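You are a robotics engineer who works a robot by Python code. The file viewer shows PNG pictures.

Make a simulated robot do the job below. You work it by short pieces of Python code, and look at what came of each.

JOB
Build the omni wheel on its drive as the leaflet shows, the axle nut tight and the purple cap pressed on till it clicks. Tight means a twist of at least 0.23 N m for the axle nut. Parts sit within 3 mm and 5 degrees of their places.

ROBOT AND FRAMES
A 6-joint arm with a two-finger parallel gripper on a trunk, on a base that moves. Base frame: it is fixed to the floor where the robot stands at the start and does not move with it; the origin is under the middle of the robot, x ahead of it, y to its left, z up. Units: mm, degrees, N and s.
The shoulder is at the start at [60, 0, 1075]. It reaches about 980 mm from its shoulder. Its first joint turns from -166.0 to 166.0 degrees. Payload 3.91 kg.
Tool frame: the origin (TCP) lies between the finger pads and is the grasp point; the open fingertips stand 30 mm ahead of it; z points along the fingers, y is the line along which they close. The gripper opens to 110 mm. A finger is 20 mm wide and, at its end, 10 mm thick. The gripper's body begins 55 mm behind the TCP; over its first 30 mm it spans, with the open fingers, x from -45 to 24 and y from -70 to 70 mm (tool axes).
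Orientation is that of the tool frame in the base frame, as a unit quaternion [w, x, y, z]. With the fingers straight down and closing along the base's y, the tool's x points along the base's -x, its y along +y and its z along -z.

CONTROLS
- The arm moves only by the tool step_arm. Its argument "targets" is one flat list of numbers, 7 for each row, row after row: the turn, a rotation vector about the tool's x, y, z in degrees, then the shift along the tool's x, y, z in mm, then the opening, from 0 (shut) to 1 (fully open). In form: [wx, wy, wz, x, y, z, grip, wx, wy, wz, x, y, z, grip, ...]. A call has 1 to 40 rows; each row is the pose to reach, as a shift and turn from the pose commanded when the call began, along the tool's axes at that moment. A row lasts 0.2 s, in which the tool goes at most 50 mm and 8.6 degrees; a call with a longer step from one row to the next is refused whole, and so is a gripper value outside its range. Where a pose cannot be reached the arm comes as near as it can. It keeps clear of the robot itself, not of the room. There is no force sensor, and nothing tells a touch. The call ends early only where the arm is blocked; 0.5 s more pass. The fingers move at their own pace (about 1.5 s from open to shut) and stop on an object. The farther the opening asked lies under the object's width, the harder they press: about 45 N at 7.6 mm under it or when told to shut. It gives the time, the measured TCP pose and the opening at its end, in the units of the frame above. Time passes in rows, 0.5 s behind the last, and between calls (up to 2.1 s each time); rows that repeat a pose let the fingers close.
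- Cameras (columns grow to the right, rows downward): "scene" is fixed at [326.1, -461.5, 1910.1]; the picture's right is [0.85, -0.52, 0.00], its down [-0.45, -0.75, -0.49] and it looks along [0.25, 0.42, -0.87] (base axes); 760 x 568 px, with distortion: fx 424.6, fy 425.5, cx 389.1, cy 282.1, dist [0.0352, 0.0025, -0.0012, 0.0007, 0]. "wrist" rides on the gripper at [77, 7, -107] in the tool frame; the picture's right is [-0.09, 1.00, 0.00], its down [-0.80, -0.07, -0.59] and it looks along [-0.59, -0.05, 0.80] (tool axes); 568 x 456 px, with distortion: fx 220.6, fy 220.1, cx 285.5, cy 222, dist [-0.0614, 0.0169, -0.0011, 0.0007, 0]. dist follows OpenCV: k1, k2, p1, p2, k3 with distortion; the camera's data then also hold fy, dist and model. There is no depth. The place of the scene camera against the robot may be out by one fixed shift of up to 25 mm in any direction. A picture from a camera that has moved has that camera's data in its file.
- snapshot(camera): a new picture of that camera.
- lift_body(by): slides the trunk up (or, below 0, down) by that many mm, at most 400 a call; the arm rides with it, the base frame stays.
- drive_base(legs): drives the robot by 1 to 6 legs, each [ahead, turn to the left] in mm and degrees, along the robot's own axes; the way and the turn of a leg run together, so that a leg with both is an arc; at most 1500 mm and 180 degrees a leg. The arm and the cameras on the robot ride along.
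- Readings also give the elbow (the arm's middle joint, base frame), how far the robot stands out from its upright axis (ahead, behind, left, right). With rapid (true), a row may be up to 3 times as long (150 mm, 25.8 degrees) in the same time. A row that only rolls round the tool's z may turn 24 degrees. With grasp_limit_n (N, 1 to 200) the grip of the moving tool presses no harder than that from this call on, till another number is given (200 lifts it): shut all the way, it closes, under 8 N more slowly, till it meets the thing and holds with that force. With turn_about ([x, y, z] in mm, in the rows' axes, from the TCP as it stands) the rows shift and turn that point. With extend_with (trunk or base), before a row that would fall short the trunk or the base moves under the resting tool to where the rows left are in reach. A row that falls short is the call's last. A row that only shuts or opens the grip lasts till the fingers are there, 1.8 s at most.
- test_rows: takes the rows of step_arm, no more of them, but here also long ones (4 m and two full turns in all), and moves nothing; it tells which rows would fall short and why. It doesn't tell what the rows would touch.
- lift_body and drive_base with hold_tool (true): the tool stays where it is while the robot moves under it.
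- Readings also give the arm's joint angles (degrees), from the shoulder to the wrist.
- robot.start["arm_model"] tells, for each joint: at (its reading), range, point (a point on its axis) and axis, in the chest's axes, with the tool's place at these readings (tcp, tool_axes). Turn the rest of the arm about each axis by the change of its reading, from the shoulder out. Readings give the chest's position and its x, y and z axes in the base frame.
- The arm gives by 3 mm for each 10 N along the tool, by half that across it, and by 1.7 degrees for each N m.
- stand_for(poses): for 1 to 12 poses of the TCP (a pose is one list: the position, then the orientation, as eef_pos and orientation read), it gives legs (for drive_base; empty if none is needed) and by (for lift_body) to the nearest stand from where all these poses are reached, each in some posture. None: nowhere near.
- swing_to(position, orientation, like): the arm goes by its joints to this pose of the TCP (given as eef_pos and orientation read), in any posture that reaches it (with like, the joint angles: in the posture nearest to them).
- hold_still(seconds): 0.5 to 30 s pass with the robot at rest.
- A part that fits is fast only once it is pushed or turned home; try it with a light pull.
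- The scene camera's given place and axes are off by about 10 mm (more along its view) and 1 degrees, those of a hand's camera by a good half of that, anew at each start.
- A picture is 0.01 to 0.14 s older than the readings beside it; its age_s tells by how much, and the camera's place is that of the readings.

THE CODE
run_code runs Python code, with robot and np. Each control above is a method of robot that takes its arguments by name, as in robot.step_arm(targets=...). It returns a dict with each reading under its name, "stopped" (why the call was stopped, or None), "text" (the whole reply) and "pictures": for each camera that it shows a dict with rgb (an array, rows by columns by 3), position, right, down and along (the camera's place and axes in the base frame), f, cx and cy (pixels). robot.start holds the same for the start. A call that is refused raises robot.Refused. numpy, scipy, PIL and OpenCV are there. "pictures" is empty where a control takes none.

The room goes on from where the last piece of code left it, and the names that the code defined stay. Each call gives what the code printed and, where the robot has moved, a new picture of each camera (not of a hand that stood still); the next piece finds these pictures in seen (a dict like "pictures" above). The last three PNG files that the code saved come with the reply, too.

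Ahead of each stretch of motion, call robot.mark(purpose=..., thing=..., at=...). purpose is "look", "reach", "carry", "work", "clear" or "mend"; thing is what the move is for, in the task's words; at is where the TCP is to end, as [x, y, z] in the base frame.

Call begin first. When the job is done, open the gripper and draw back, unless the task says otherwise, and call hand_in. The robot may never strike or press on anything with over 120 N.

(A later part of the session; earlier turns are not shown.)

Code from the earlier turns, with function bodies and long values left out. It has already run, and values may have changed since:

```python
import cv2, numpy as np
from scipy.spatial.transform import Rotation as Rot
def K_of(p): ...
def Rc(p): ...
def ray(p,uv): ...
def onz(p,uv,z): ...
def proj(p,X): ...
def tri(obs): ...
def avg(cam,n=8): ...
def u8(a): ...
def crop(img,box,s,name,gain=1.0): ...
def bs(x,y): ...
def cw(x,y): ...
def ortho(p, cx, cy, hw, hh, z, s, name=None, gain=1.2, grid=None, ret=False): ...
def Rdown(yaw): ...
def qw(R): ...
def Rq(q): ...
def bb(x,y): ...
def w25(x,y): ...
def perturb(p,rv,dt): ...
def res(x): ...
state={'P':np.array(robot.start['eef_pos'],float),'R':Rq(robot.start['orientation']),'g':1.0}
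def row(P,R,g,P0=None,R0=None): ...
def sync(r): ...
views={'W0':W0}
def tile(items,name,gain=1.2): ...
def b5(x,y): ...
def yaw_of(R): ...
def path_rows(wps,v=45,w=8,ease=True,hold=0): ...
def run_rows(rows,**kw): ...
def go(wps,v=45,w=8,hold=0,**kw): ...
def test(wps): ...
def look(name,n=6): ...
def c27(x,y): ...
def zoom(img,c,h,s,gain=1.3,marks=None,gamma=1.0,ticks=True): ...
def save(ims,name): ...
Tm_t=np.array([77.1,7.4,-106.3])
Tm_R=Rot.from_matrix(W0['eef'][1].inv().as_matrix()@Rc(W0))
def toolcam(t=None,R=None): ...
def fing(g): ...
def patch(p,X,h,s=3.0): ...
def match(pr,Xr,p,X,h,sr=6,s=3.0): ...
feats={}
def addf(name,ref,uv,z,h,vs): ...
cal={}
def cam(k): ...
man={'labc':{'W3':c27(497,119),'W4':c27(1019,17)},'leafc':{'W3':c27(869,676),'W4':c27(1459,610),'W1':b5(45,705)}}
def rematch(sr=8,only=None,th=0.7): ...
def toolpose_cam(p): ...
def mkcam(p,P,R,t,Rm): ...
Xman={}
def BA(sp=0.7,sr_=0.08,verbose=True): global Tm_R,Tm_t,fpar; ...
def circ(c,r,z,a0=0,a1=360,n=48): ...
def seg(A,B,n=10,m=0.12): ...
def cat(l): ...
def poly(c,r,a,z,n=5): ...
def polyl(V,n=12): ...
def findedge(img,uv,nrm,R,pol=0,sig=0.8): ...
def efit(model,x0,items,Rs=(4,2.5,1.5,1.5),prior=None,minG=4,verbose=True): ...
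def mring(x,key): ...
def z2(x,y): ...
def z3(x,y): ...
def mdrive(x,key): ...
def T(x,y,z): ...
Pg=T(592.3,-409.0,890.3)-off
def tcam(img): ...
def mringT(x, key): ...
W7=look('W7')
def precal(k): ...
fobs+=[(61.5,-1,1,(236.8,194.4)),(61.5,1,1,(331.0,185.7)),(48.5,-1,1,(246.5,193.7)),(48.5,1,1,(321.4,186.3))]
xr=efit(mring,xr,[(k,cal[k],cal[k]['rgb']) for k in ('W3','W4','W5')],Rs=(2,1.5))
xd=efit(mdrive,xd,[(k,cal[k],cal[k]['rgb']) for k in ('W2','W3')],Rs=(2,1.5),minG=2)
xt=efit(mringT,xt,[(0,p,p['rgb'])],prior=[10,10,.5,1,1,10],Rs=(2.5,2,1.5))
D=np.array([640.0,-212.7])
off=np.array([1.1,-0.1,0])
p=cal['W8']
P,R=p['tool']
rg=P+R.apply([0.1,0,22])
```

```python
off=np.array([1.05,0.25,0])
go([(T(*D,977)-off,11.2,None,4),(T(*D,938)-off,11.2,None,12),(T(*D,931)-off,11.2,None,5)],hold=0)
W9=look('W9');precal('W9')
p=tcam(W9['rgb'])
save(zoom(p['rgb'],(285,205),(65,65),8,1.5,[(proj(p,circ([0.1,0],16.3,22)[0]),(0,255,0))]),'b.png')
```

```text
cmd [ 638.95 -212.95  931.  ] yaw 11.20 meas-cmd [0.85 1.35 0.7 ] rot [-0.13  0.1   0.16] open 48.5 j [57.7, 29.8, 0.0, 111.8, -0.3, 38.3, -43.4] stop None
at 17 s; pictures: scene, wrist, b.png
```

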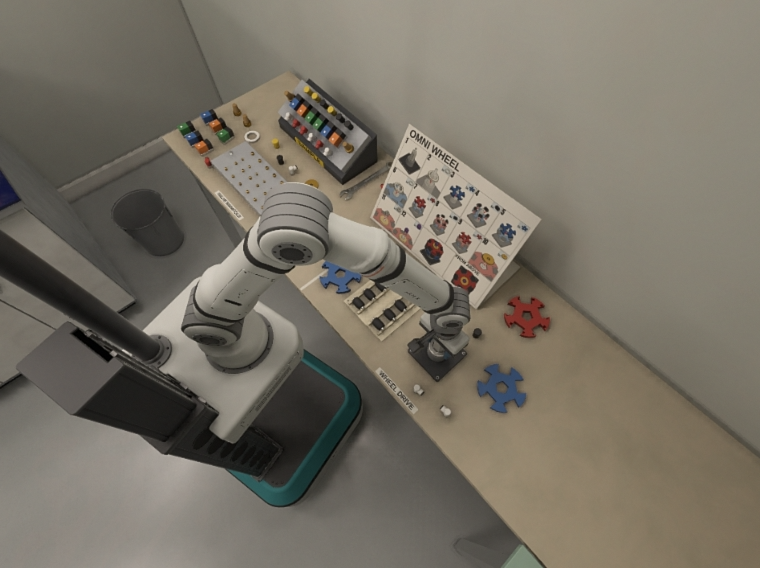

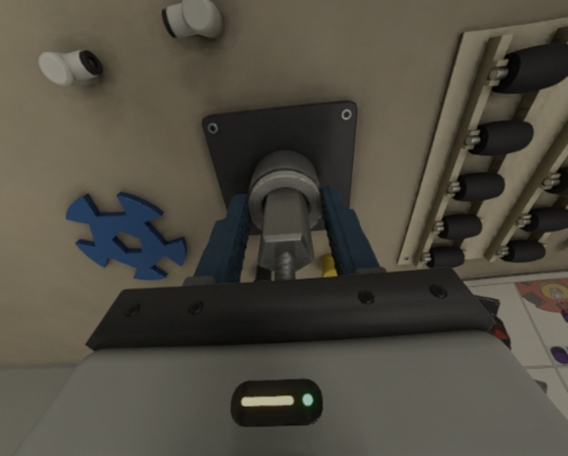

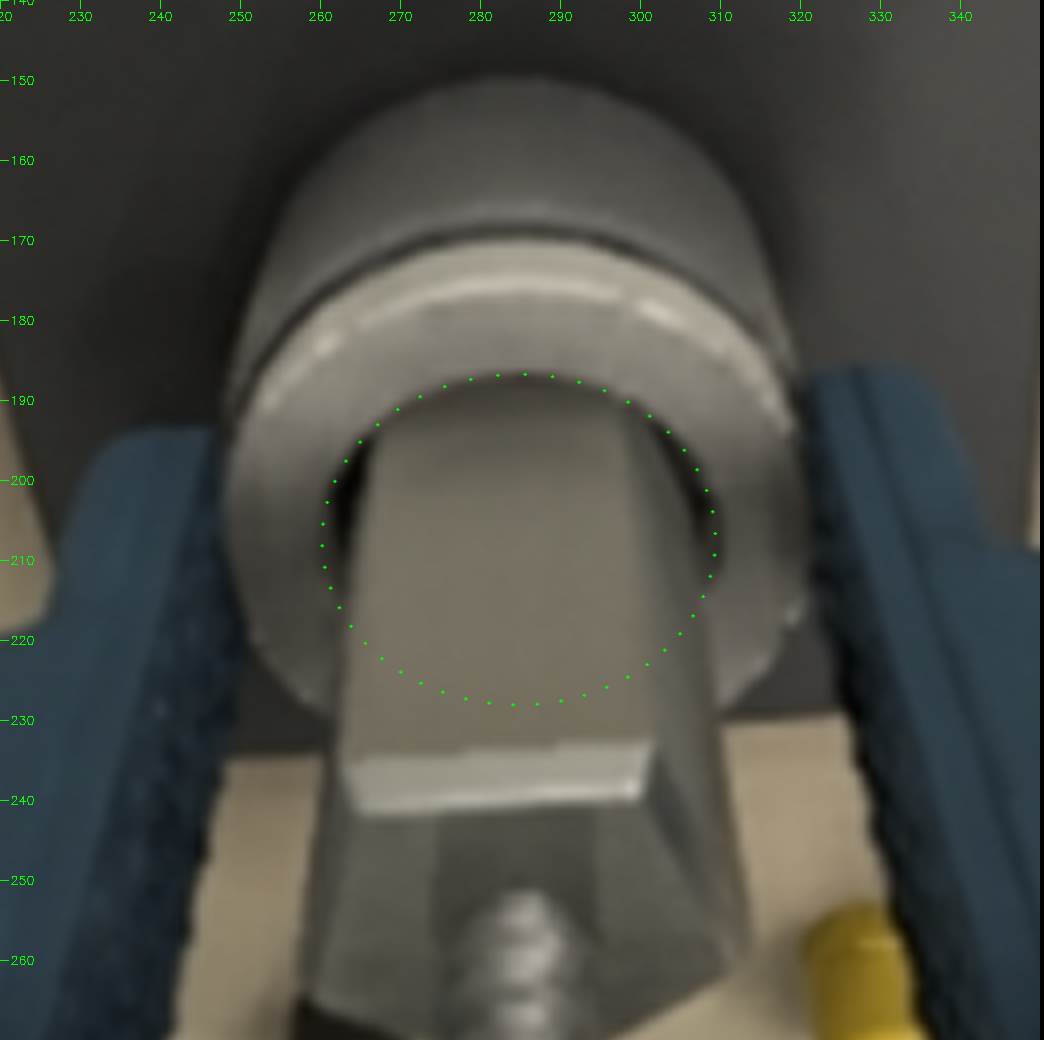

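```python
for n in ('s1','s2','el2','trc','el1'): feats[n]['vs'].append('W9')
rematch(3,only=['W9']);BA(verbose=False);print(cal['W9']['tool'][0])
def plate_outline(x,red):
    # x: cx,cy,ang(notch dir),ztop,thick,Ro,hw,rf,Rh ; returns list of (pts2d,tangent2d) ccw, material on the left
    c=np.array(x[:2]);out=[]
    for i in range(5):
        a=np.radians(x[2]+72*i);e=np.array([np.cos(a),np.sin(a)]);f=np.array([-e[1],e[0]])
        ro=np.sqrt(x[5]**2-x[6]**2)
        for A,B,n in (((ro,-x[6]),(x[7],-x[6]),5),((x[7],-x[6]),(x[7],x[6]),8),((x[7],x[6]),(ro,x[6]),5)):
            out.append(seg(np.r_[c+A[0]*e+A[1]*f,0],np.r_[c+B[0]*e+B[1]*f,0],n,0.15))
        b=np.degrees(np.arcsin(x[6]/x[5]))
        out.append(circ(c,x[5],0,x[2]+72*i+b+4,x[2]+72*(i+1)-b-4,9))
    V=poly(c,x[8],x[2]+(36 if red else 0),0)[::-1]
    for i in range(5): out.append(seg(V[i],V[(i+1)%5],6,0.18))
    return cat(out)
def gripmask(p):
    # True where the picture is not gripper (rough, from tool model)
    g=p.get('op',p.get('g',1.0)*110);m=np.ones(p['rgb'].shape[:2],np.uint8);tc=toolcam()
    for s in (-1,1):
        for z0,z1,t in ((30.5,10,12),(14,-60,21)):
            B=np.array([[x,s*(g/2+d),z] for x in (-11,11) for d in (-0.5,t) for z in (z0,z1)])
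            cv2.fillConvexPoly(m,cv2.convexHull(proj(tc,B).astype(np.int32)),0)
    cv2.fillPoly(m,[np.array([[118,284],[150,278],[430,258],[470,258],[500,325],[568,400],[568,456],[0,456],[80,345]])],0)
    return cv2.erode(m,np.ones((3,3),np.uint8)).astype(bool)
def inmask(m,uv):
    u=np.round(uv).astype(int);ok=(u[:,0]>=0)&(u[:,1]>=0)&(u[:,0]<m.shape[1])&(u[:,1]<m.shape[0])
    r=np.zeros(len(u),bool);r[ok]=m[u[ok,1],u[ok,0]];return r
def chroma(img,red):
    im=img.astype(np.float32)+4
    return (np.log(im[...,0]/im[...,1]) if red else np.log(im[...,2]/im[...,0]))*100
def fitplate(x0,cams,red,prior,Rs=(5,3,2,1.5),extra=None,minG=5):
    masks=[gripmask(p) if p.get('model') and p['rgb'].shape[0]==456 else np.ones(p['rgb'].shape[:2],bool) for p in cams]
    X0,T0=plate_outline(np.array(x0,float),red);N0=np.c_[T0[:,1],-T0[:,0]]
    faces=[((p['position'][:2]-X0[:,:2])*N0).sum(1)/np.abs(p['position'][2]-x0[3]) for p in cams]
    def model(x,key):
        i,kind=key;p=cams[i];X,Tn=plate_outline(x,red);X=X.copy();fc=faces[i]
        if kind=='sil':
            X[:,2]=np.where(fc>0,x[3]-x[4],x[3]);ok=(fc<0.03)|(fc>0.25)
        else:
            X[:,2]=x[3];ok=fc>0.25
        ok=ok&inmask(masks[i],proj(p,X))
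        if extra: ok&=extra(X,p,kind)
        return X,Tn,ok,(1 if kind=='sil' else -1)
    items=[]
    for i,p in enumerate(cams):
        im=p['rgb'].astype(np.float32)
        items.append(((i,'sil'),p,im[...,1] if red else im[...,0]))
        items.append(((i,'top'),p,im[...,0] if red else im[...,2]))
    # polarity: nr=(dv,-du) points to the outside for ccw outline seen from above
    def m2(x,key):
        X,Tn,ok,pol=model(x,key);return X,-Tn,ok,pol
    x=efit(m2,x0,items,Rs=Rs,prior=prior,minG=minG)
    fitplate.pts=lambda i:[(proj(cams[i],m[0][m[2]]),c) for m,c in ((model(x,(i,'sil')),(255,255,0)),(model(x,(i,'top')),(0,255,0)))]
    return x
W6=None
for k,g in (('W0',110),('W1',110),('W2',110),('W3',110),('W4',68.4),('W5',61.5),('W7',48.5),('W8',48.5),('W9',48.5)): views[k]['op']=g;cal[k]['op']=g
save([ortho(cal['W2'],537,115,75,75,868,5,grid=25),ortho(cal['W9'],722,-372,75,75,864,5,grid=25)],'a.png')
xb=fitplate([535,115,2,868,8,60,17,36,16.5],[cal['W2'],cal['W1']],False,[20,20,20,10,5,5,5,5,5])
save([zoom(cal[k]['rgb'],proj(cal[k],[xb[0],xb[1],xb[3]]),h,s,1.4,fitplate.pts(i)) for i,(k,h,s) in enumerate((('W2',65,6),('W1',40,9)))],'b.png')
```

```text
[ 639.99 -212.39  931.52]
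fit [534.32 114.52  -1.9  869.14  10.06  58.84  15.88  35.24  16.39] n [107, 20, 140, 61] mad [0.2, 0.28, 0.11, 0.15]
at 17 s; pictures: a.png, b.png
```

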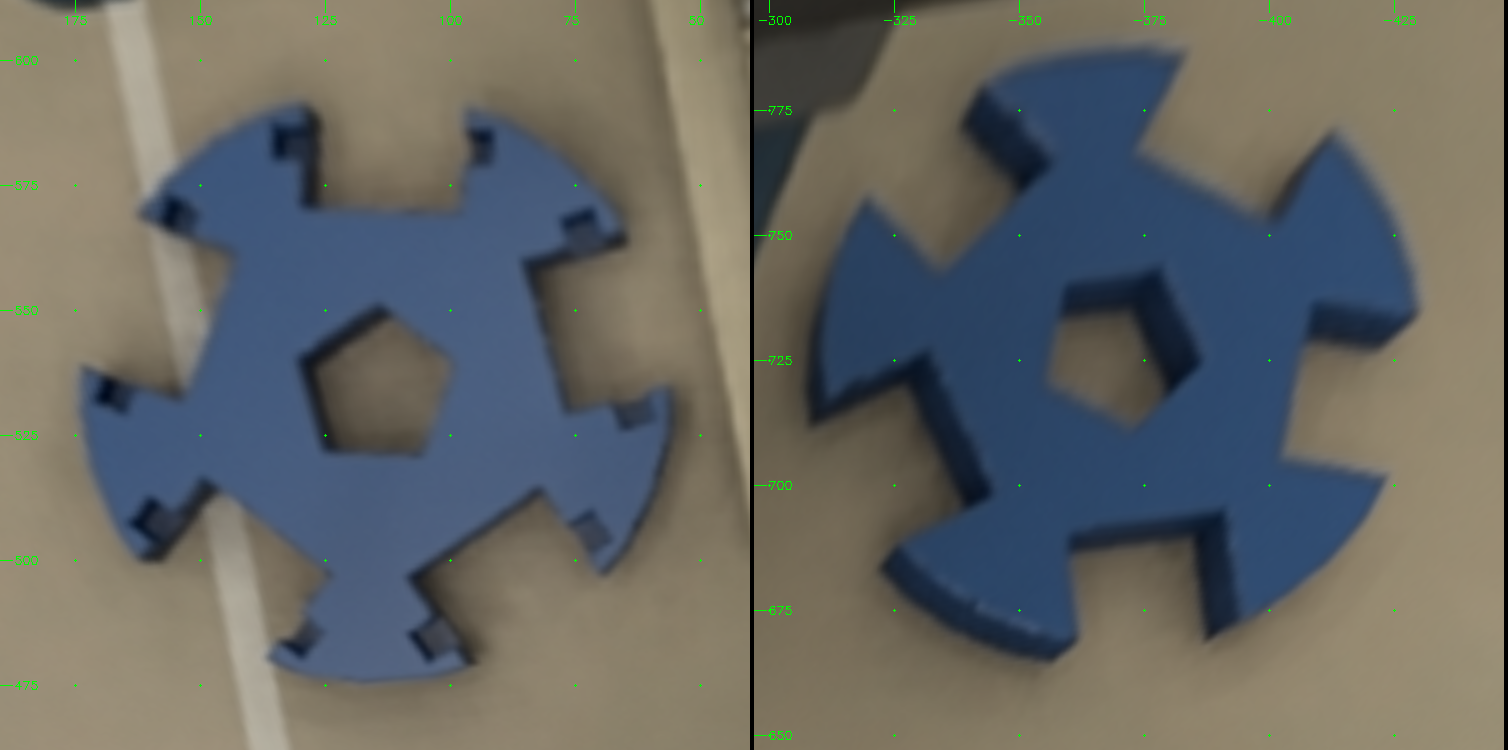

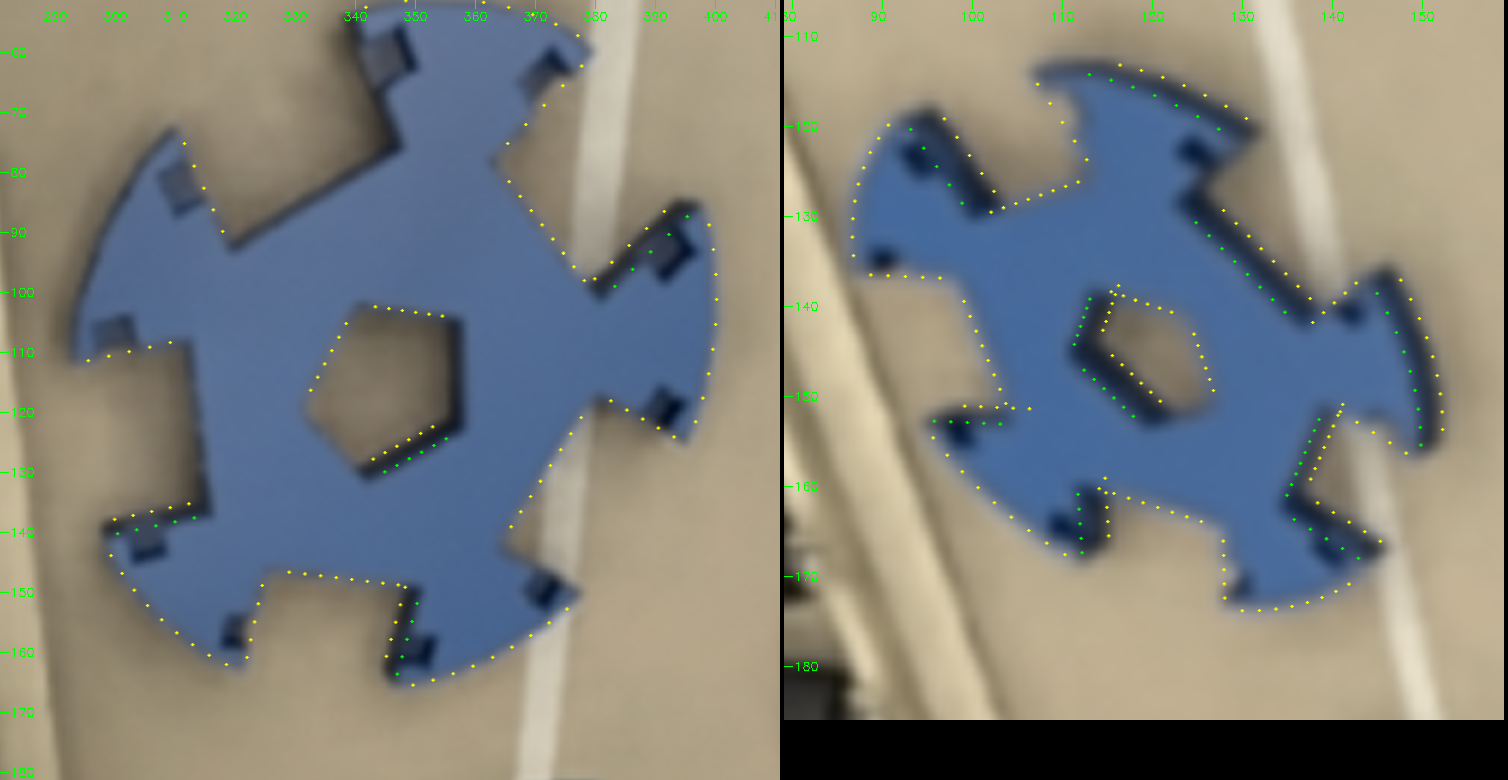

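```python
go([(T(*D,929)-off,11.2,None,3),(T(*D,929)-off,11.2,0.58)],hold=0)
robot.mark(purpose='reach',thing='blue plate with roller seats',at=[531,126,891])
def u(a): a=np.radians(a); return np.array([np.cos(a),np.sin(a)])
yawb=xb[2]-72+90; gb=xb[:2]+u(yawb+90)*(xb[5]-xb[7])/2
go([(T(*D,1000)-off,11.2,0.7,30),(T(636,-200,1024),11.5,0.8,30),(T(600,-90,1024),13,0.9),(T(545,95,960),15.5,0.96),(T(*gb,935)-off,yawb,0.96,25)],hold=1)
WA=look('WA');precal('WA');p=cal['WA']
xb2=fitplate(xb,[p],False,[20,20,20,.3,.3,.3,.3,.3,.3])
print(p['tool'][0],yaw_of(p['tool'][1]))
save(zoom(p['rgb'],proj(p,[xb2[0],xb2[1],xb2[3]]),90,5,1.4,fitplate.pts(0)),'b.png')
```

```text
cmd [ 638.95 -212.95  929.  ] yaw 11.20 meas-cmd [ 2.45  0.05 -0.5 ] rot [-0.13  0.1   0.16] open 63.4 j [57.7, 30.1, 0.0, 111.9, -0.2, 38.0, -43.4] stop None
cmd [530.   125.61 935.  ] yaw 16.10 meas-cmd [1.2  0.19 0.3 ] rot [-0.34 -0.05  0.11] open 105.8 j [11.4, 12.1, 0.0, 142.3, -0.4, 25.7, -1.8] stop None
fit [534.73 113.86  -1.91 869.18  11.1   58.89  15.96  35.17  16.56] n [91, 24] mad [0.17, 0.17]
[530.81 125.31 934.69] 16.20676288027152
at 21 s; pictures: scene, wrist, b.png
```

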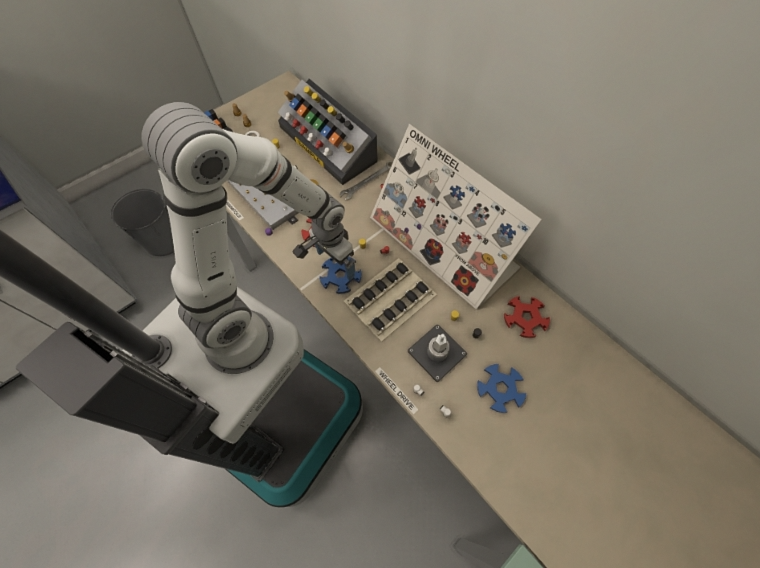

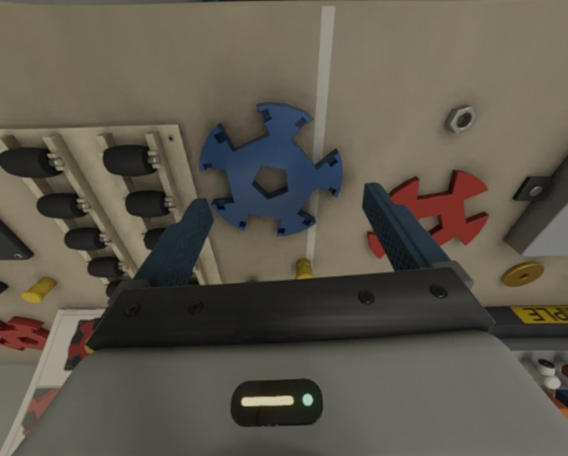

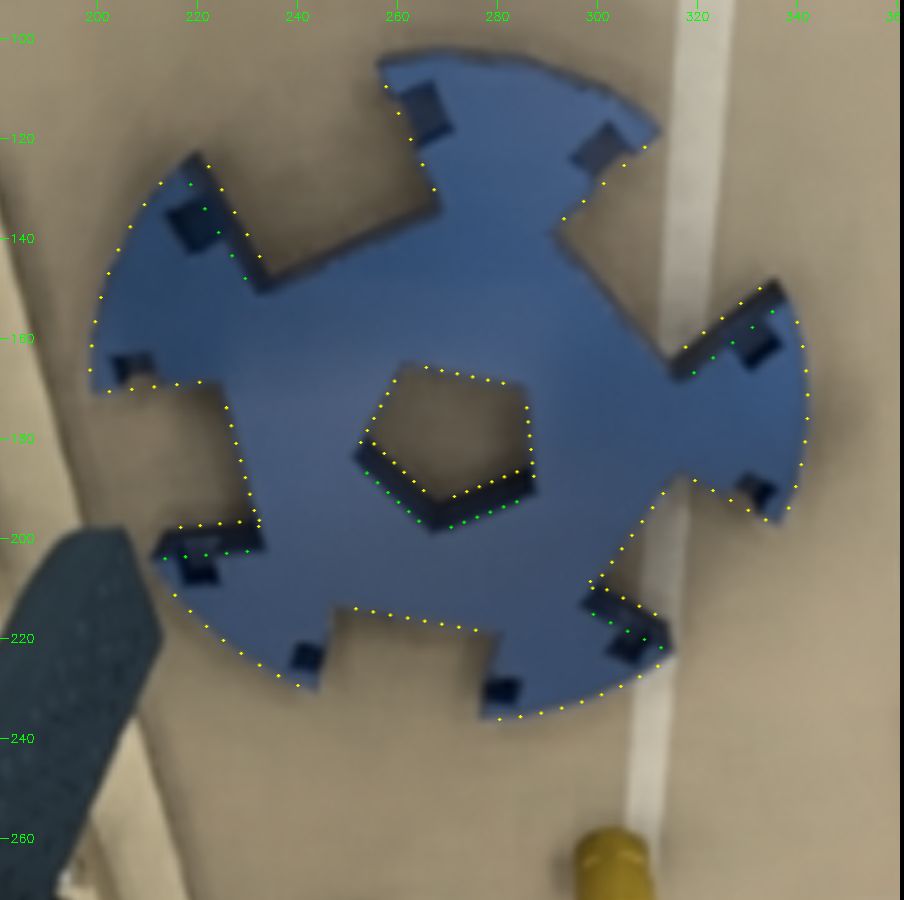

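```python
off=cal['WA']['tool'][0]-state['P']; print(off)
gb=xb2[:2]+u(yawb+90)*(xb2[5]-xb2[7])/2
Pg=T(*gb,891.5)-off
go([(Pg+[0,0,14],yawb,0.96,20),(Pg,yawb,0.96,8)],hold=0)
go([(Pg,yawb,0.0)],hold=1,grasp_limit_n=45)
WB=look('WB');WB['op']=state['r']['opening'];precal('WB');p=cal['WB']
xb3=fitplate(xb2,[p],False,[20,20,20,.3,1,.3,.3,.3,.3])
P,R=p['tool'];print(P,yaw_of(R),'in hand',R.inv().apply(T(xb3[0],xb3[1],xb3[3])-P),xb3[2]-yaw_of(R))
save(zoom(p['rgb'],proj(p,[xb3[0],xb3[1],xb3[3]]),100,5,1.4,fitplate.pts(0)),'b.png')
```

```text
[ 0.81 -0.29 -0.31]
cmd [530.63 125.54 891.81] yaw 16.10 meas-cmd [ 1.27  0.36 -0.71] rot [-0.23 -0.03  0.11] open 105.8 j [11.5, 19.6, 0.0, 143.2, -0.4, 17.2, -1.9] stop None
cmd [530.63 125.54 891.81] yaw 16.10 meas-cmd [ 1.57  0.46 -0.21] rot [-0.23 -0.03  0.11] open 93.8 j [11.5, 19.6, 0.0, 143.2, -0.5, 17.3, -1.8] stop None
fit [535.8  114.15  -1.89 869.29  11.07  59.16  15.93  35.25  16.48] n [73, 29] mad [0.14, 0.19]
[531.99 125.91 891.56] 16.2813424830861 in hand [ -0.39 -12.3   22.3 ] -18.168732607386687
at 23 s; pictures: scene, wrist, b.png
```

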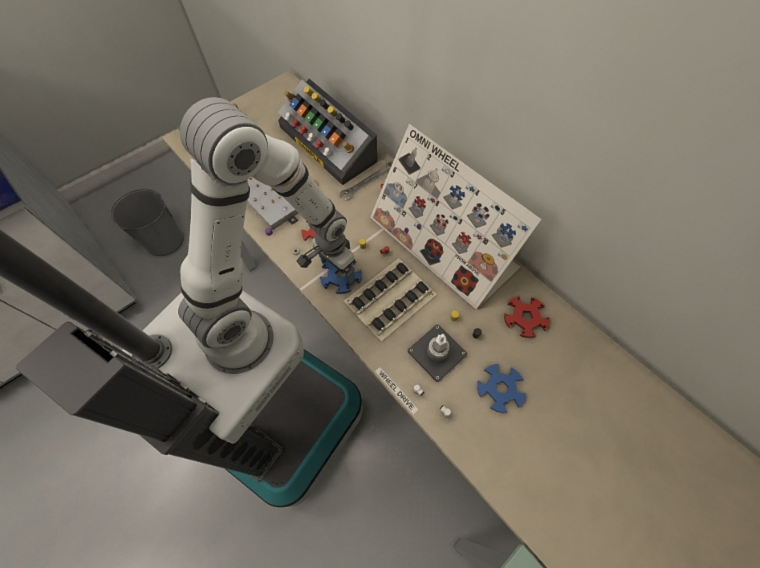

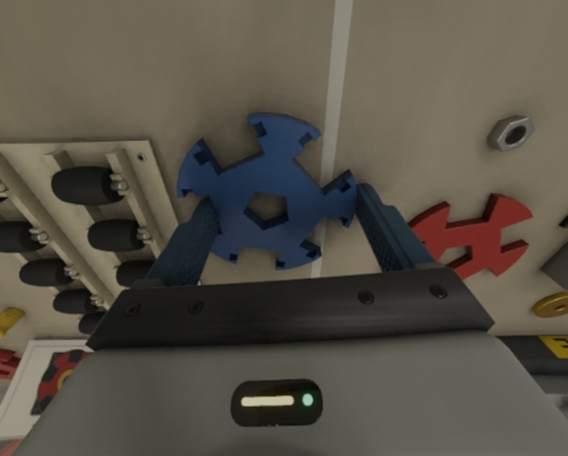

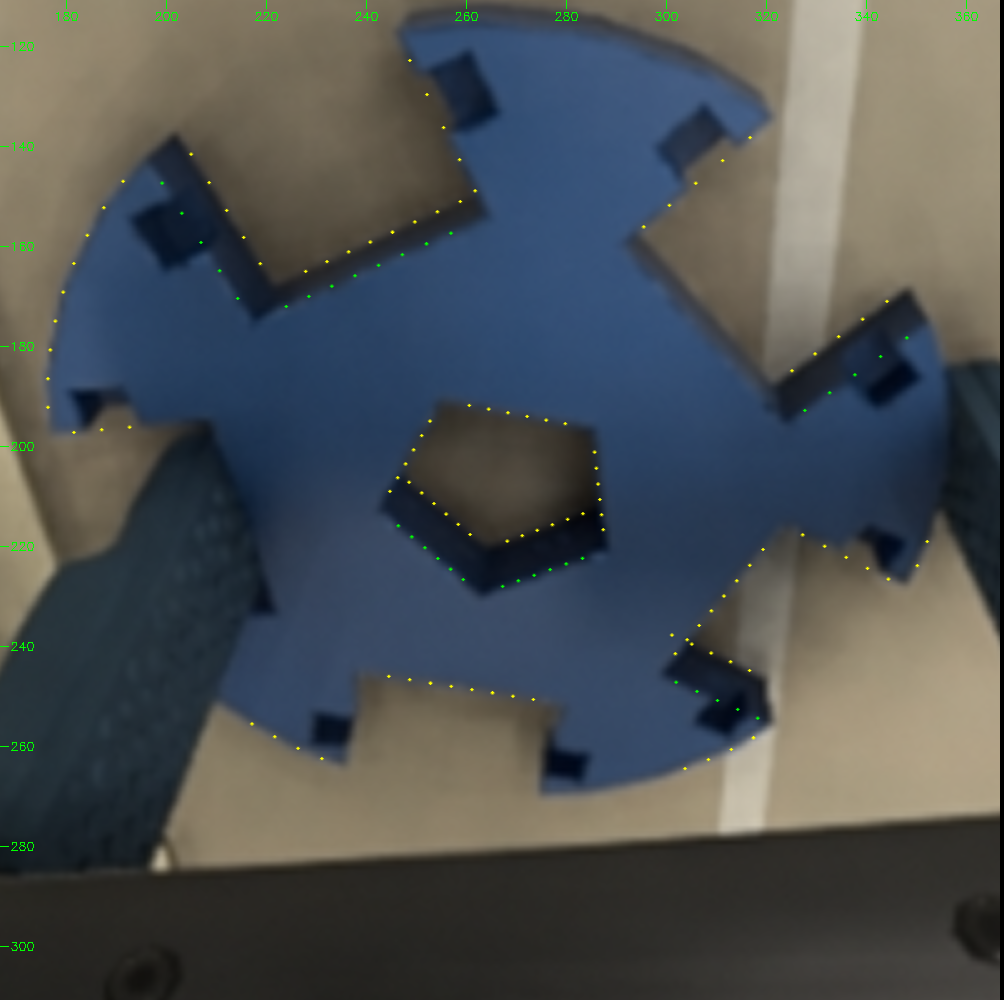

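```python
hb=R.inv().apply(T(xb3[0],xb3[1],xb3[3])-P); ab=xb3[2]-yaw_of(R)
DA=11.3
yw=DA-ab; off=np.array([1.05,0.25,0])
def tcp_for(c,h,yw,z):
    v=Rdown(yw).apply(h); return T(c[0]-v[0],c[1]-v[1],z)
Pt=tcp_for(D,hb,yw,990)-off
robot.mark(purpose='carry',thing='blue plate with roller seats onto the shaft',at=[float(Pt[0]),float(Pt[1]),940])
go([(Pg+[0,0,12],yawb,None,12),(Pg+[3,-8,55],yawb,None,30),(T(590,-70,1020),23,None),(Pt+[-4,14,38],yw-1,None,40),(Pt+[0,0,30],yw,None,16),(Pt,yw,None,15)],hold=1)
WC=look('WC');WC['op']=state['r']['opening'];precal('WC')
def addview(k,names,sr=3):
    for n in names:
        if k not in feats[n]['vs']: feats[n]['vs'].append(k)
    rematch(sr,only=[k]);BA(verbose=False)
    P,R=cal[k]['tool'];print(k,'tool',P,'yaw',round(yaw_of(R),2),'off',P-views[k]['cmd'][0],'n',[n for n in feats if k in feats[n]['obs']])
    return cal[k]
save(zoom(WC['rgb'],(284,180),(284,180),2.7,1.4,[(proj(cal['WC'],np.array([f['X'] for f in feats.values()])),(255,0,0),2)]),'a.png')
```

```text
cmd [ 632.56 -202.44  990.  ] yaw 29.47 meas-cmd [1.74 1.54 0.5 ] rot [-0.05 -0.25  0.33] open 93.8 j [57.2, 22.8, 0.0, 112.1, 0.1, 44.9, -61.5] stop None
at 27 s; pictures: scene, wrist, a.png
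```

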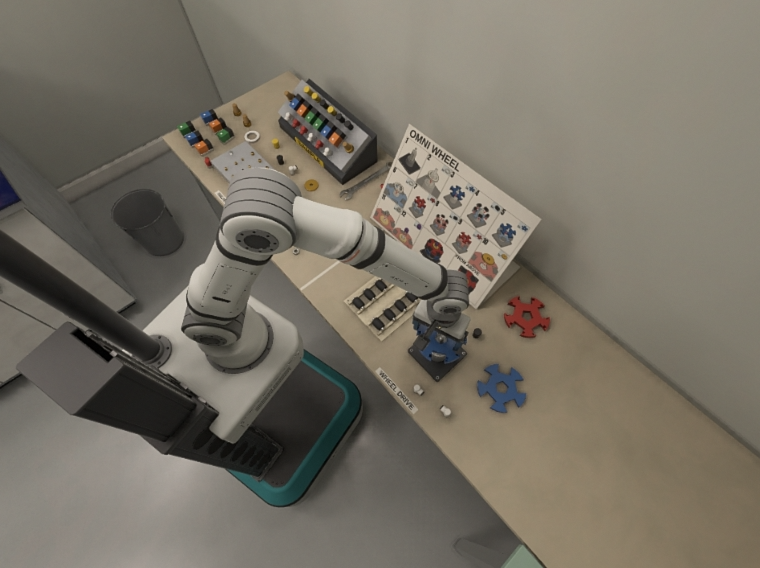

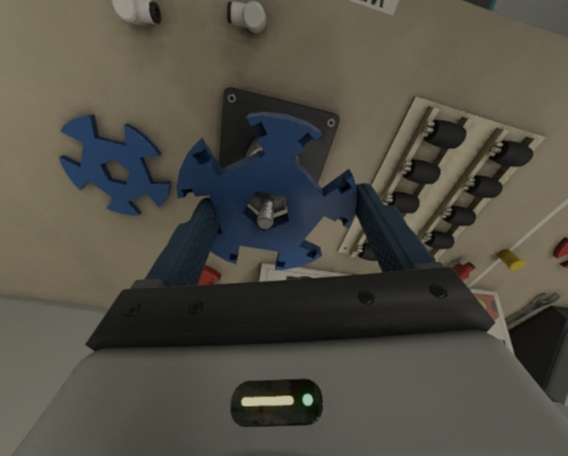

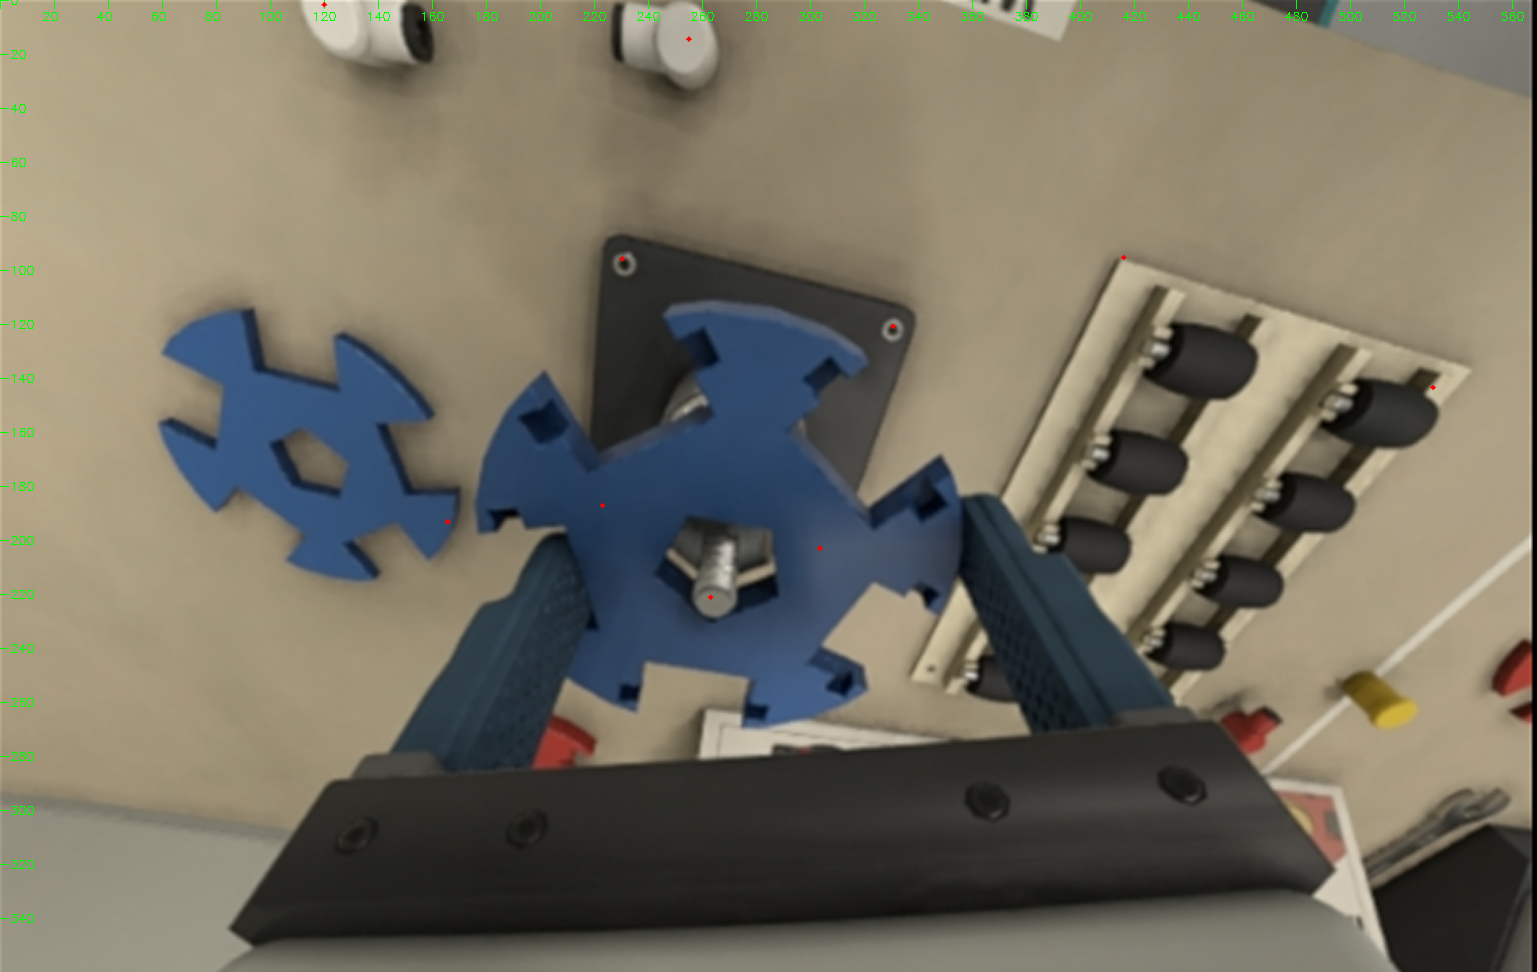

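```python
# centre the screw features on their true centres
def centre_feature(n,k,r=2.6):
    f=feats[n];p=cal[k];X=f['X']
    x=efit(lambda x,key: circ(x,x[2],X[2],n=24),[X[0],X[1],3.4],[(k,p,p['rgb'])],Rs=(1.5,1.2,1),verbose=False)
    return x
for n in ('s1','s2','s3','s4'):
    ks=[k for k in feats[n]['obs']]
    cs=[]
    for k in ks:
        Pp=patch(cal[k],feats[n]['X'],8,4).mean(2).astype(np.float32); Tt=Pp[::-1,::-1][14:-14,14:-14].copy()
        m=cv2.matchTemplate(Pp,Tt,cv2.TM_CCOEFF_NORMED);i,j=np.unravel_index(m.argmax(),m.shape)
        cs.append((np.array([i,j])-14)/4/2)
    print(n,feats[n]['X'],np.median(cs,0),np.std(cs,0))
    feats[n]['c']=np.median(cs,0)
addf('trs2','W8',[388.5,228.5],862,8,['W7','W9','WC'])
addf('bc2','WC',[96.3,138.5],866,7,['W7','W8'])
rematch(3)
p=addview('WC',['s1','s2','trc','bc1'])
sc_=np.array([feats[k]['X'][:2]+feats[k]['c'] for k in ('s1','s2','s3','s4')]);print('screw centre',sc_.mean(0),'ang',np.degrees(np.arctan2(*(sc_[2]-sc_[1]+sc_[3]-sc_[0])[::-1])),np.degrees(np.arctan2(*(sc_[1]-sc_[0]+sc_[2]-sc_[3])[::-1]))-90)
P,R=p['tool'];hc=P+R.apply(hb);print('hole',hc,'ang',yaw_of(R)+ab)
xb4=fitplate(np.r_[hc[:2],yaw_of(R)+ab,hc[2],xb3[4:]],[p],False,[20,20,20,.3,.3,.3,.3,.3,.3],Rs=(2,1.5))
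save([zoom(p['rgb'],(266,208),35,10,1.8,[(proj(p,polyl(poly(D,15.5,DA,951.5))),(255,0,0)),(proj(p,circ(D,4.8,980)[0]),(0,0,255))]+fitplate.pts(0)),zoom(cal['W9']['rgb'],(285,235),(40,45),8,1.8,[(proj(cal['W9'],polyl(poly(D,15.5,DA,950))),(255,0,0)),(proj(cal['W9'],polyl(poly(D,14,DA,953))),(0,255,0))])],'b.png')
```

```text
s1 [ 602.84 -267.81  868.58] [0. 0.] [0.19 0.16]
s2 [ 584.9 -175.2  868.5] [-0.12 -0.25] [0.47 0.79]
s3 [ 677.34 -157.23  867.73] [-0.12 -0.12] [0.71 0.62]
s4 [ 695.1  -249.88  868.23] [-0.38  0.12] [0.71 0.71]
no match bc1 WC 0.0
WC tool [ 633.09 -201.42  989.81] yaw 29.7 off [ 0.53  1.02 -0.19] n ['s1', 's2', 'trc', 'trs2', 'bc2']
screw centre [ 639.87 -212.41] ang 11.105575207029512 10.91943709568477
hole [ 639.62 -211.95  967.56] ang 11.526521555956872
fit [ 639.6  -211.8    11.62  967.65   10.95   59.3    16.05   35.27   16.63] n [78, 22] mad [0.13, 0.42]
at 27 s; pictures: b.png
```

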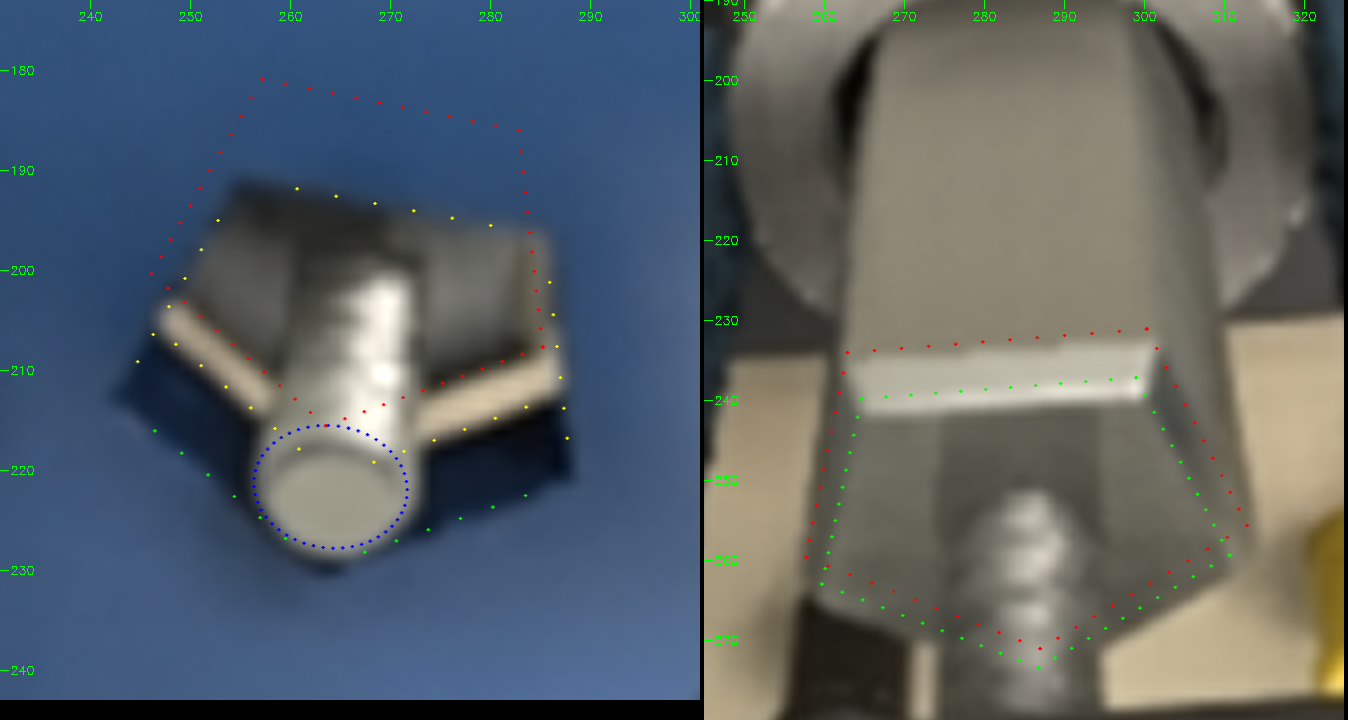

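```python
def mshaft(x,key):
    c=x[:2];B=poly(c,x[3],x[2],x[4]);Tp=poly(c,x[5],x[2],x[6]);L=poly(c,x[3],x[2],915);Z=poly(c,x[3],x[2],898.5)
    if key=='W9': return cat([seg(B[2],B[3],10),seg(Tp[2],Tp[3],10),seg(Tp[0],Tp[1],6,.1),seg(Tp[4],Tp[0],6,.1),seg(L[1],B[1],12),seg(L[4],B[4],12),seg(Tp[1],Tp[2],6)])
    if key=='W8': return cat([seg(Tp[1],(Tp[0]+Tp[1])/2,6),seg(Tp[4],(Tp[0]+Tp[4])/2,6),seg(Tp[1],(Tp[1]+Tp[2])/2,4)])
    if key=='WC': return cat([seg(Tp[1],(Tp[0]+Tp[1])/2,6),seg(Tp[4],(Tp[0]+Tp[4])/2,6)])
    if key=='W3': return cat([seg(B[2],B[3],8),seg(Z[1],B[1],10,.3),seg(L[3],B[3],10),seg(Tp[1],(Tp[0]+Tp[1])/2,4),seg(Tp[1],Tp[2],6),seg(B[3],B[4],6)])
    if key=='W2': return cat([seg(L[3],B[3],12),seg(L[0],B[0],12),seg(Tp[4],Tp[0],4,.3)])
xs=efit(mshaft,[640,-212.5,11.1,15.8,950.5,14.3,953.8],[(k,cal[k],cal[k]['rgb']) for k in ('W2','W3','W8','W9','WC')],Rs=(2,1.5,1.2),minG=3)
save([zoom(cal[k]['rgb'],proj(cal[k],[640,-212.5,945]),h,s,1.8,[(proj(cal[k],mshaft(xs,k)[0]),(255,0,0))]) for k,h,s in (('W2',35,5),('W3',25,7),('W9',35,6),('WC',25,7))],'b.png')
for k,z in (('W8',980),('WC',980),('W7',980),('W3',980)):
    x=efit(lambda x,key: circ(x,x[2],980.5,n=24),[640.3,-212.5,4.5],[(k,cal[k],cal[k]['rgb'])],Rs=(1.5,1.2,1))
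```

```text
fit [ 640.07 -212.42   10.15   16.04  951.39   14.09  954.57] n [28, 39, 16, 55, 12] mad [0.13, 0.3, 0.37, 0.16, 0.1]
fit [ 639.87 -212.27    4.36] n [22] mad [0.16]
fit [ 640.15 -212.35    4.56] n [23] mad [0.17]
fit [ 640.58 -212.24    3.71] n [24] mad [0.12]
fit [ 640.83 -212.2     3.78] n [24] mad [0.09]
at 27 s; pictures: b.png
```

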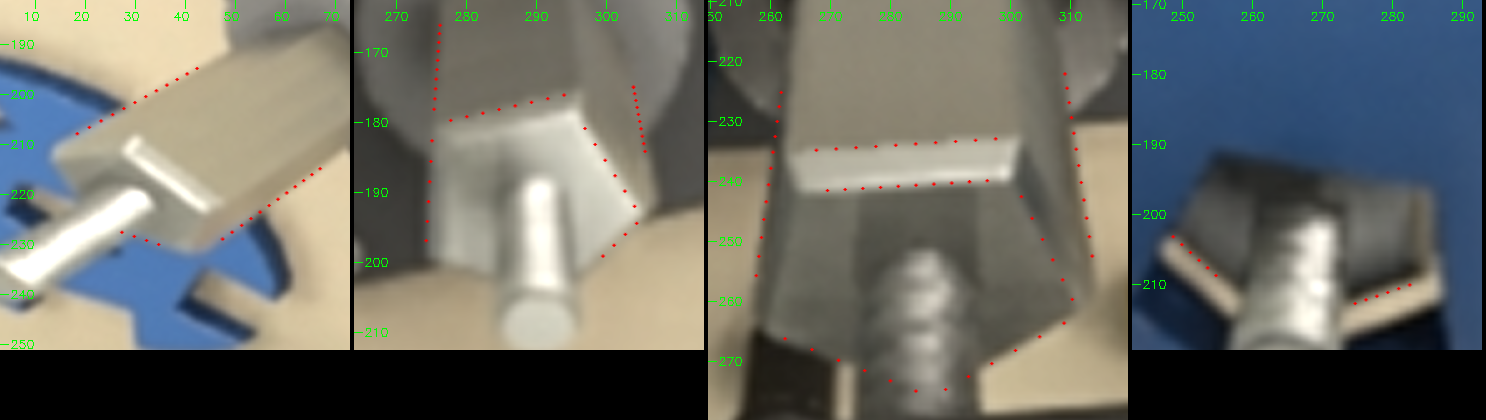

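```python
D=np.array([640.05,-212.4]);DA=10.8
def corr(p,h,a,c,ang):
    """commanded xy/yaw that put in-hand point h (angle a rel. yaw) on c / ang, using the calibrated pose of view p"""
    P,R=p['tool'];Pc,Rcmd=p['cmd']
    dy=(ang-(yaw_of(R)+a)+36)%72-36 if ang is not None else 0
    Rz=Rot.from_euler('z',dy,degrees=True)
    hc=P+(Rz*R).apply(h)
    return Pc+np.r_[c-hc[:2],0],Rz*Rcmd,P[2]-Pc[2]
p=cal['WC'];Pn,Rn,dz=corr(p,hb,ab,D,DA);print(Pn,yaw_of(Rn),dz)
def atz(P,z): return T(P[0],P[1],z)
go([(atz(Pn,989),Rn,None,4),(atz(Pn,980),Rn,None,3),(atz(Pn,948),Rn,None,9),(atz(Pn,940.5),Rn,None,4)])
WD=look('WD');WD['op']=state['r']['opening'];precal('WD');p=addview('WD',['s1','s2','trc','trs2','bc2'])
P,R=p['tool'];hc=P+R.apply(hb);print('hole',hc,'ang',yaw_of(R)+ab)
xb5=fitplate(np.r_[hc[:2],yaw_of(R)+ab,hc[2],xb3[4:]],[p],False,[20,20,20,3,.3,.1,.1,.1,.1],Rs=(3,2,1.5))
save(zoom(p['rgb'],(266,190),100,5,1.6,fitplate.pts(0)),'b.png')
```

```text
[ 633.13 -202.8   990.  ] 28.74221105142982 -0.19145825247312587
cmd [ 633.13 -202.8   940.5 ] yaw 28.74 meas-cmd [1.87 0.1  0.  ] rot [-0.03 -0.36 -0.14] open 93.8 j [57.2, 27.8, 0.0, 113.6, 0.1, 38.4, -60.5] stop None
no match trs2 WD 0.0
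WD tool [ 634.71 -202.1   940.46] yaw 28.72 off [ 1.58  0.71 -0.04] n ['s1', 's2', 'trc', 'bc2']
hole [ 641.03 -212.71  918.19] ang 10.550349213293153
fit [ 640.9  -212.64   10.6   918.33   10.79   59.11   16.01   35.33   16.47] n [52, 20] mad [0.14, 0.24]
at 29 s; pictures: scene, wrist, b.png
```

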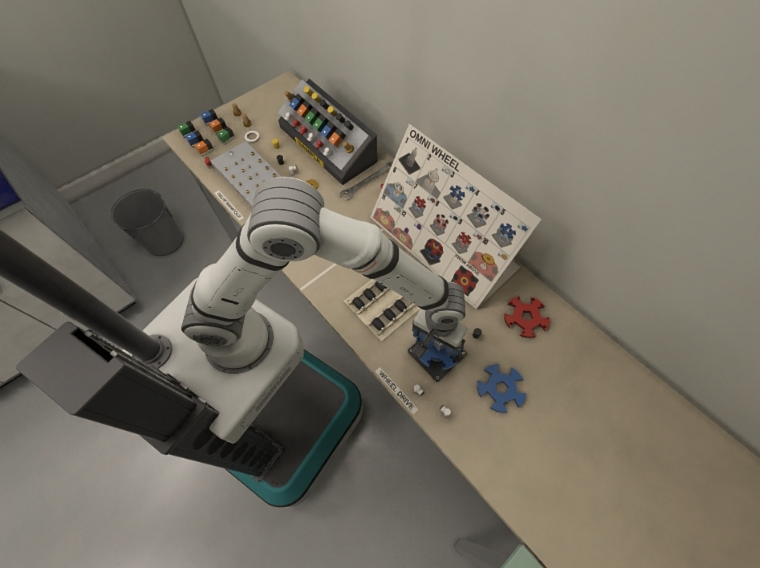

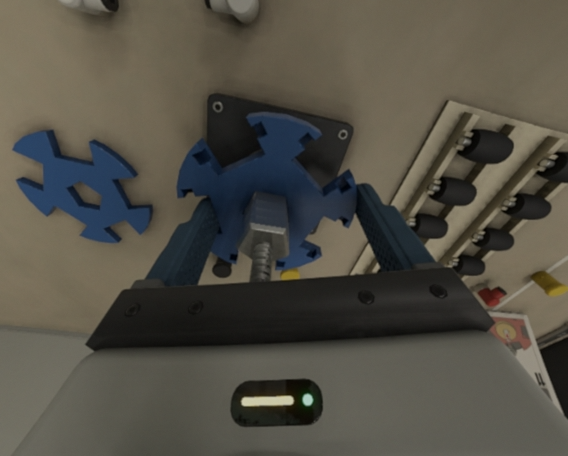

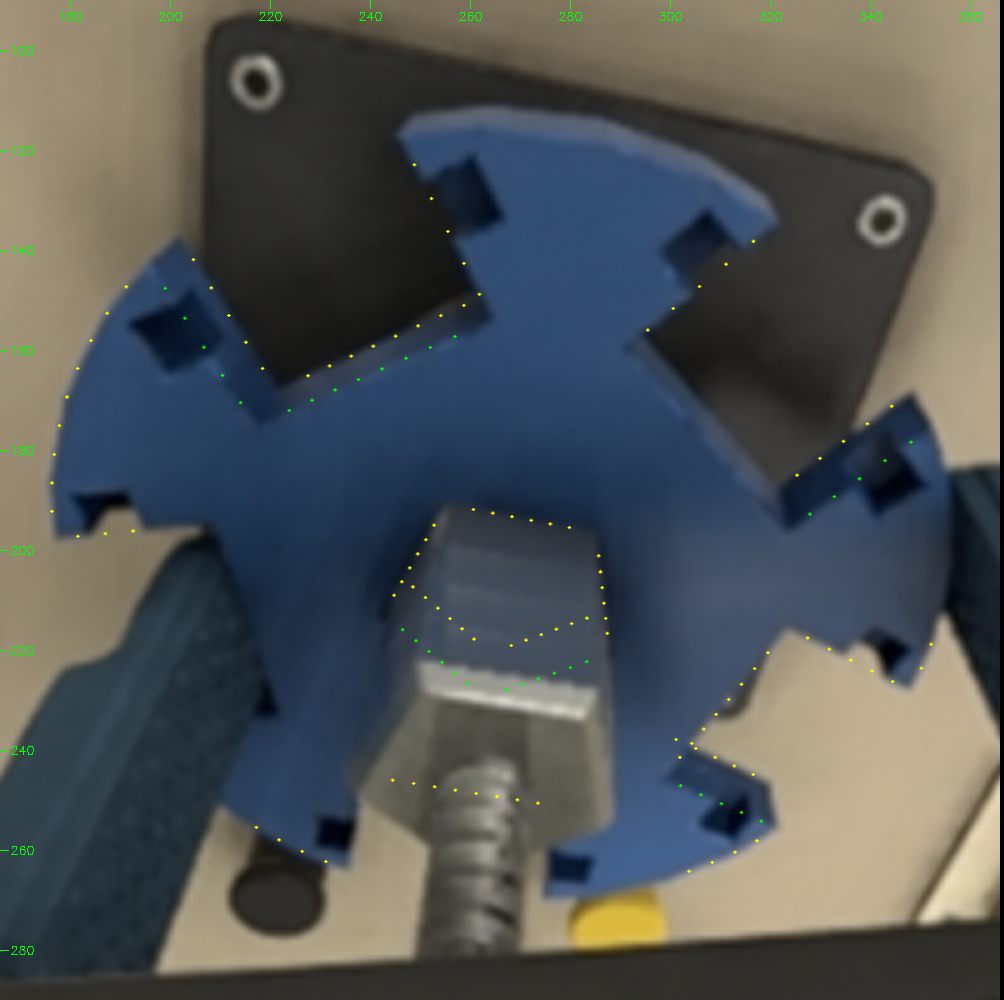

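```python
for k in ('WA','WB'): precal(k)
addview('WA',['trs','mscr','wash'],4);addview('WB',['trs','wash'],4)
save([ortho(cal[k],615,-25,105,120,872,3.5,grid=25,gain=1.6) for k in ('W2','W7')],'a.png')
save([zoom(cal['WB']['rgb'],(100,205),(65,55),6,2.2,gamma=.8),zoom(cal['W2']['rgb'],(245,125),(35,35),9,2.2,gamma=.8)],'b.png')
```

```text
WA tool [530.8  125.74 934.5 ] yaw 16.23 off [ 0.8   0.14 -0.5 ] n ['trs', 'mscr', 'wash']
no match wash WB 0.59
WB tool [531.53 125.84 891.39] yaw 16.27 off [ 0.9   0.29 -0.42] n ['trs']
at 29 s; pictures: a.png, b.png
```

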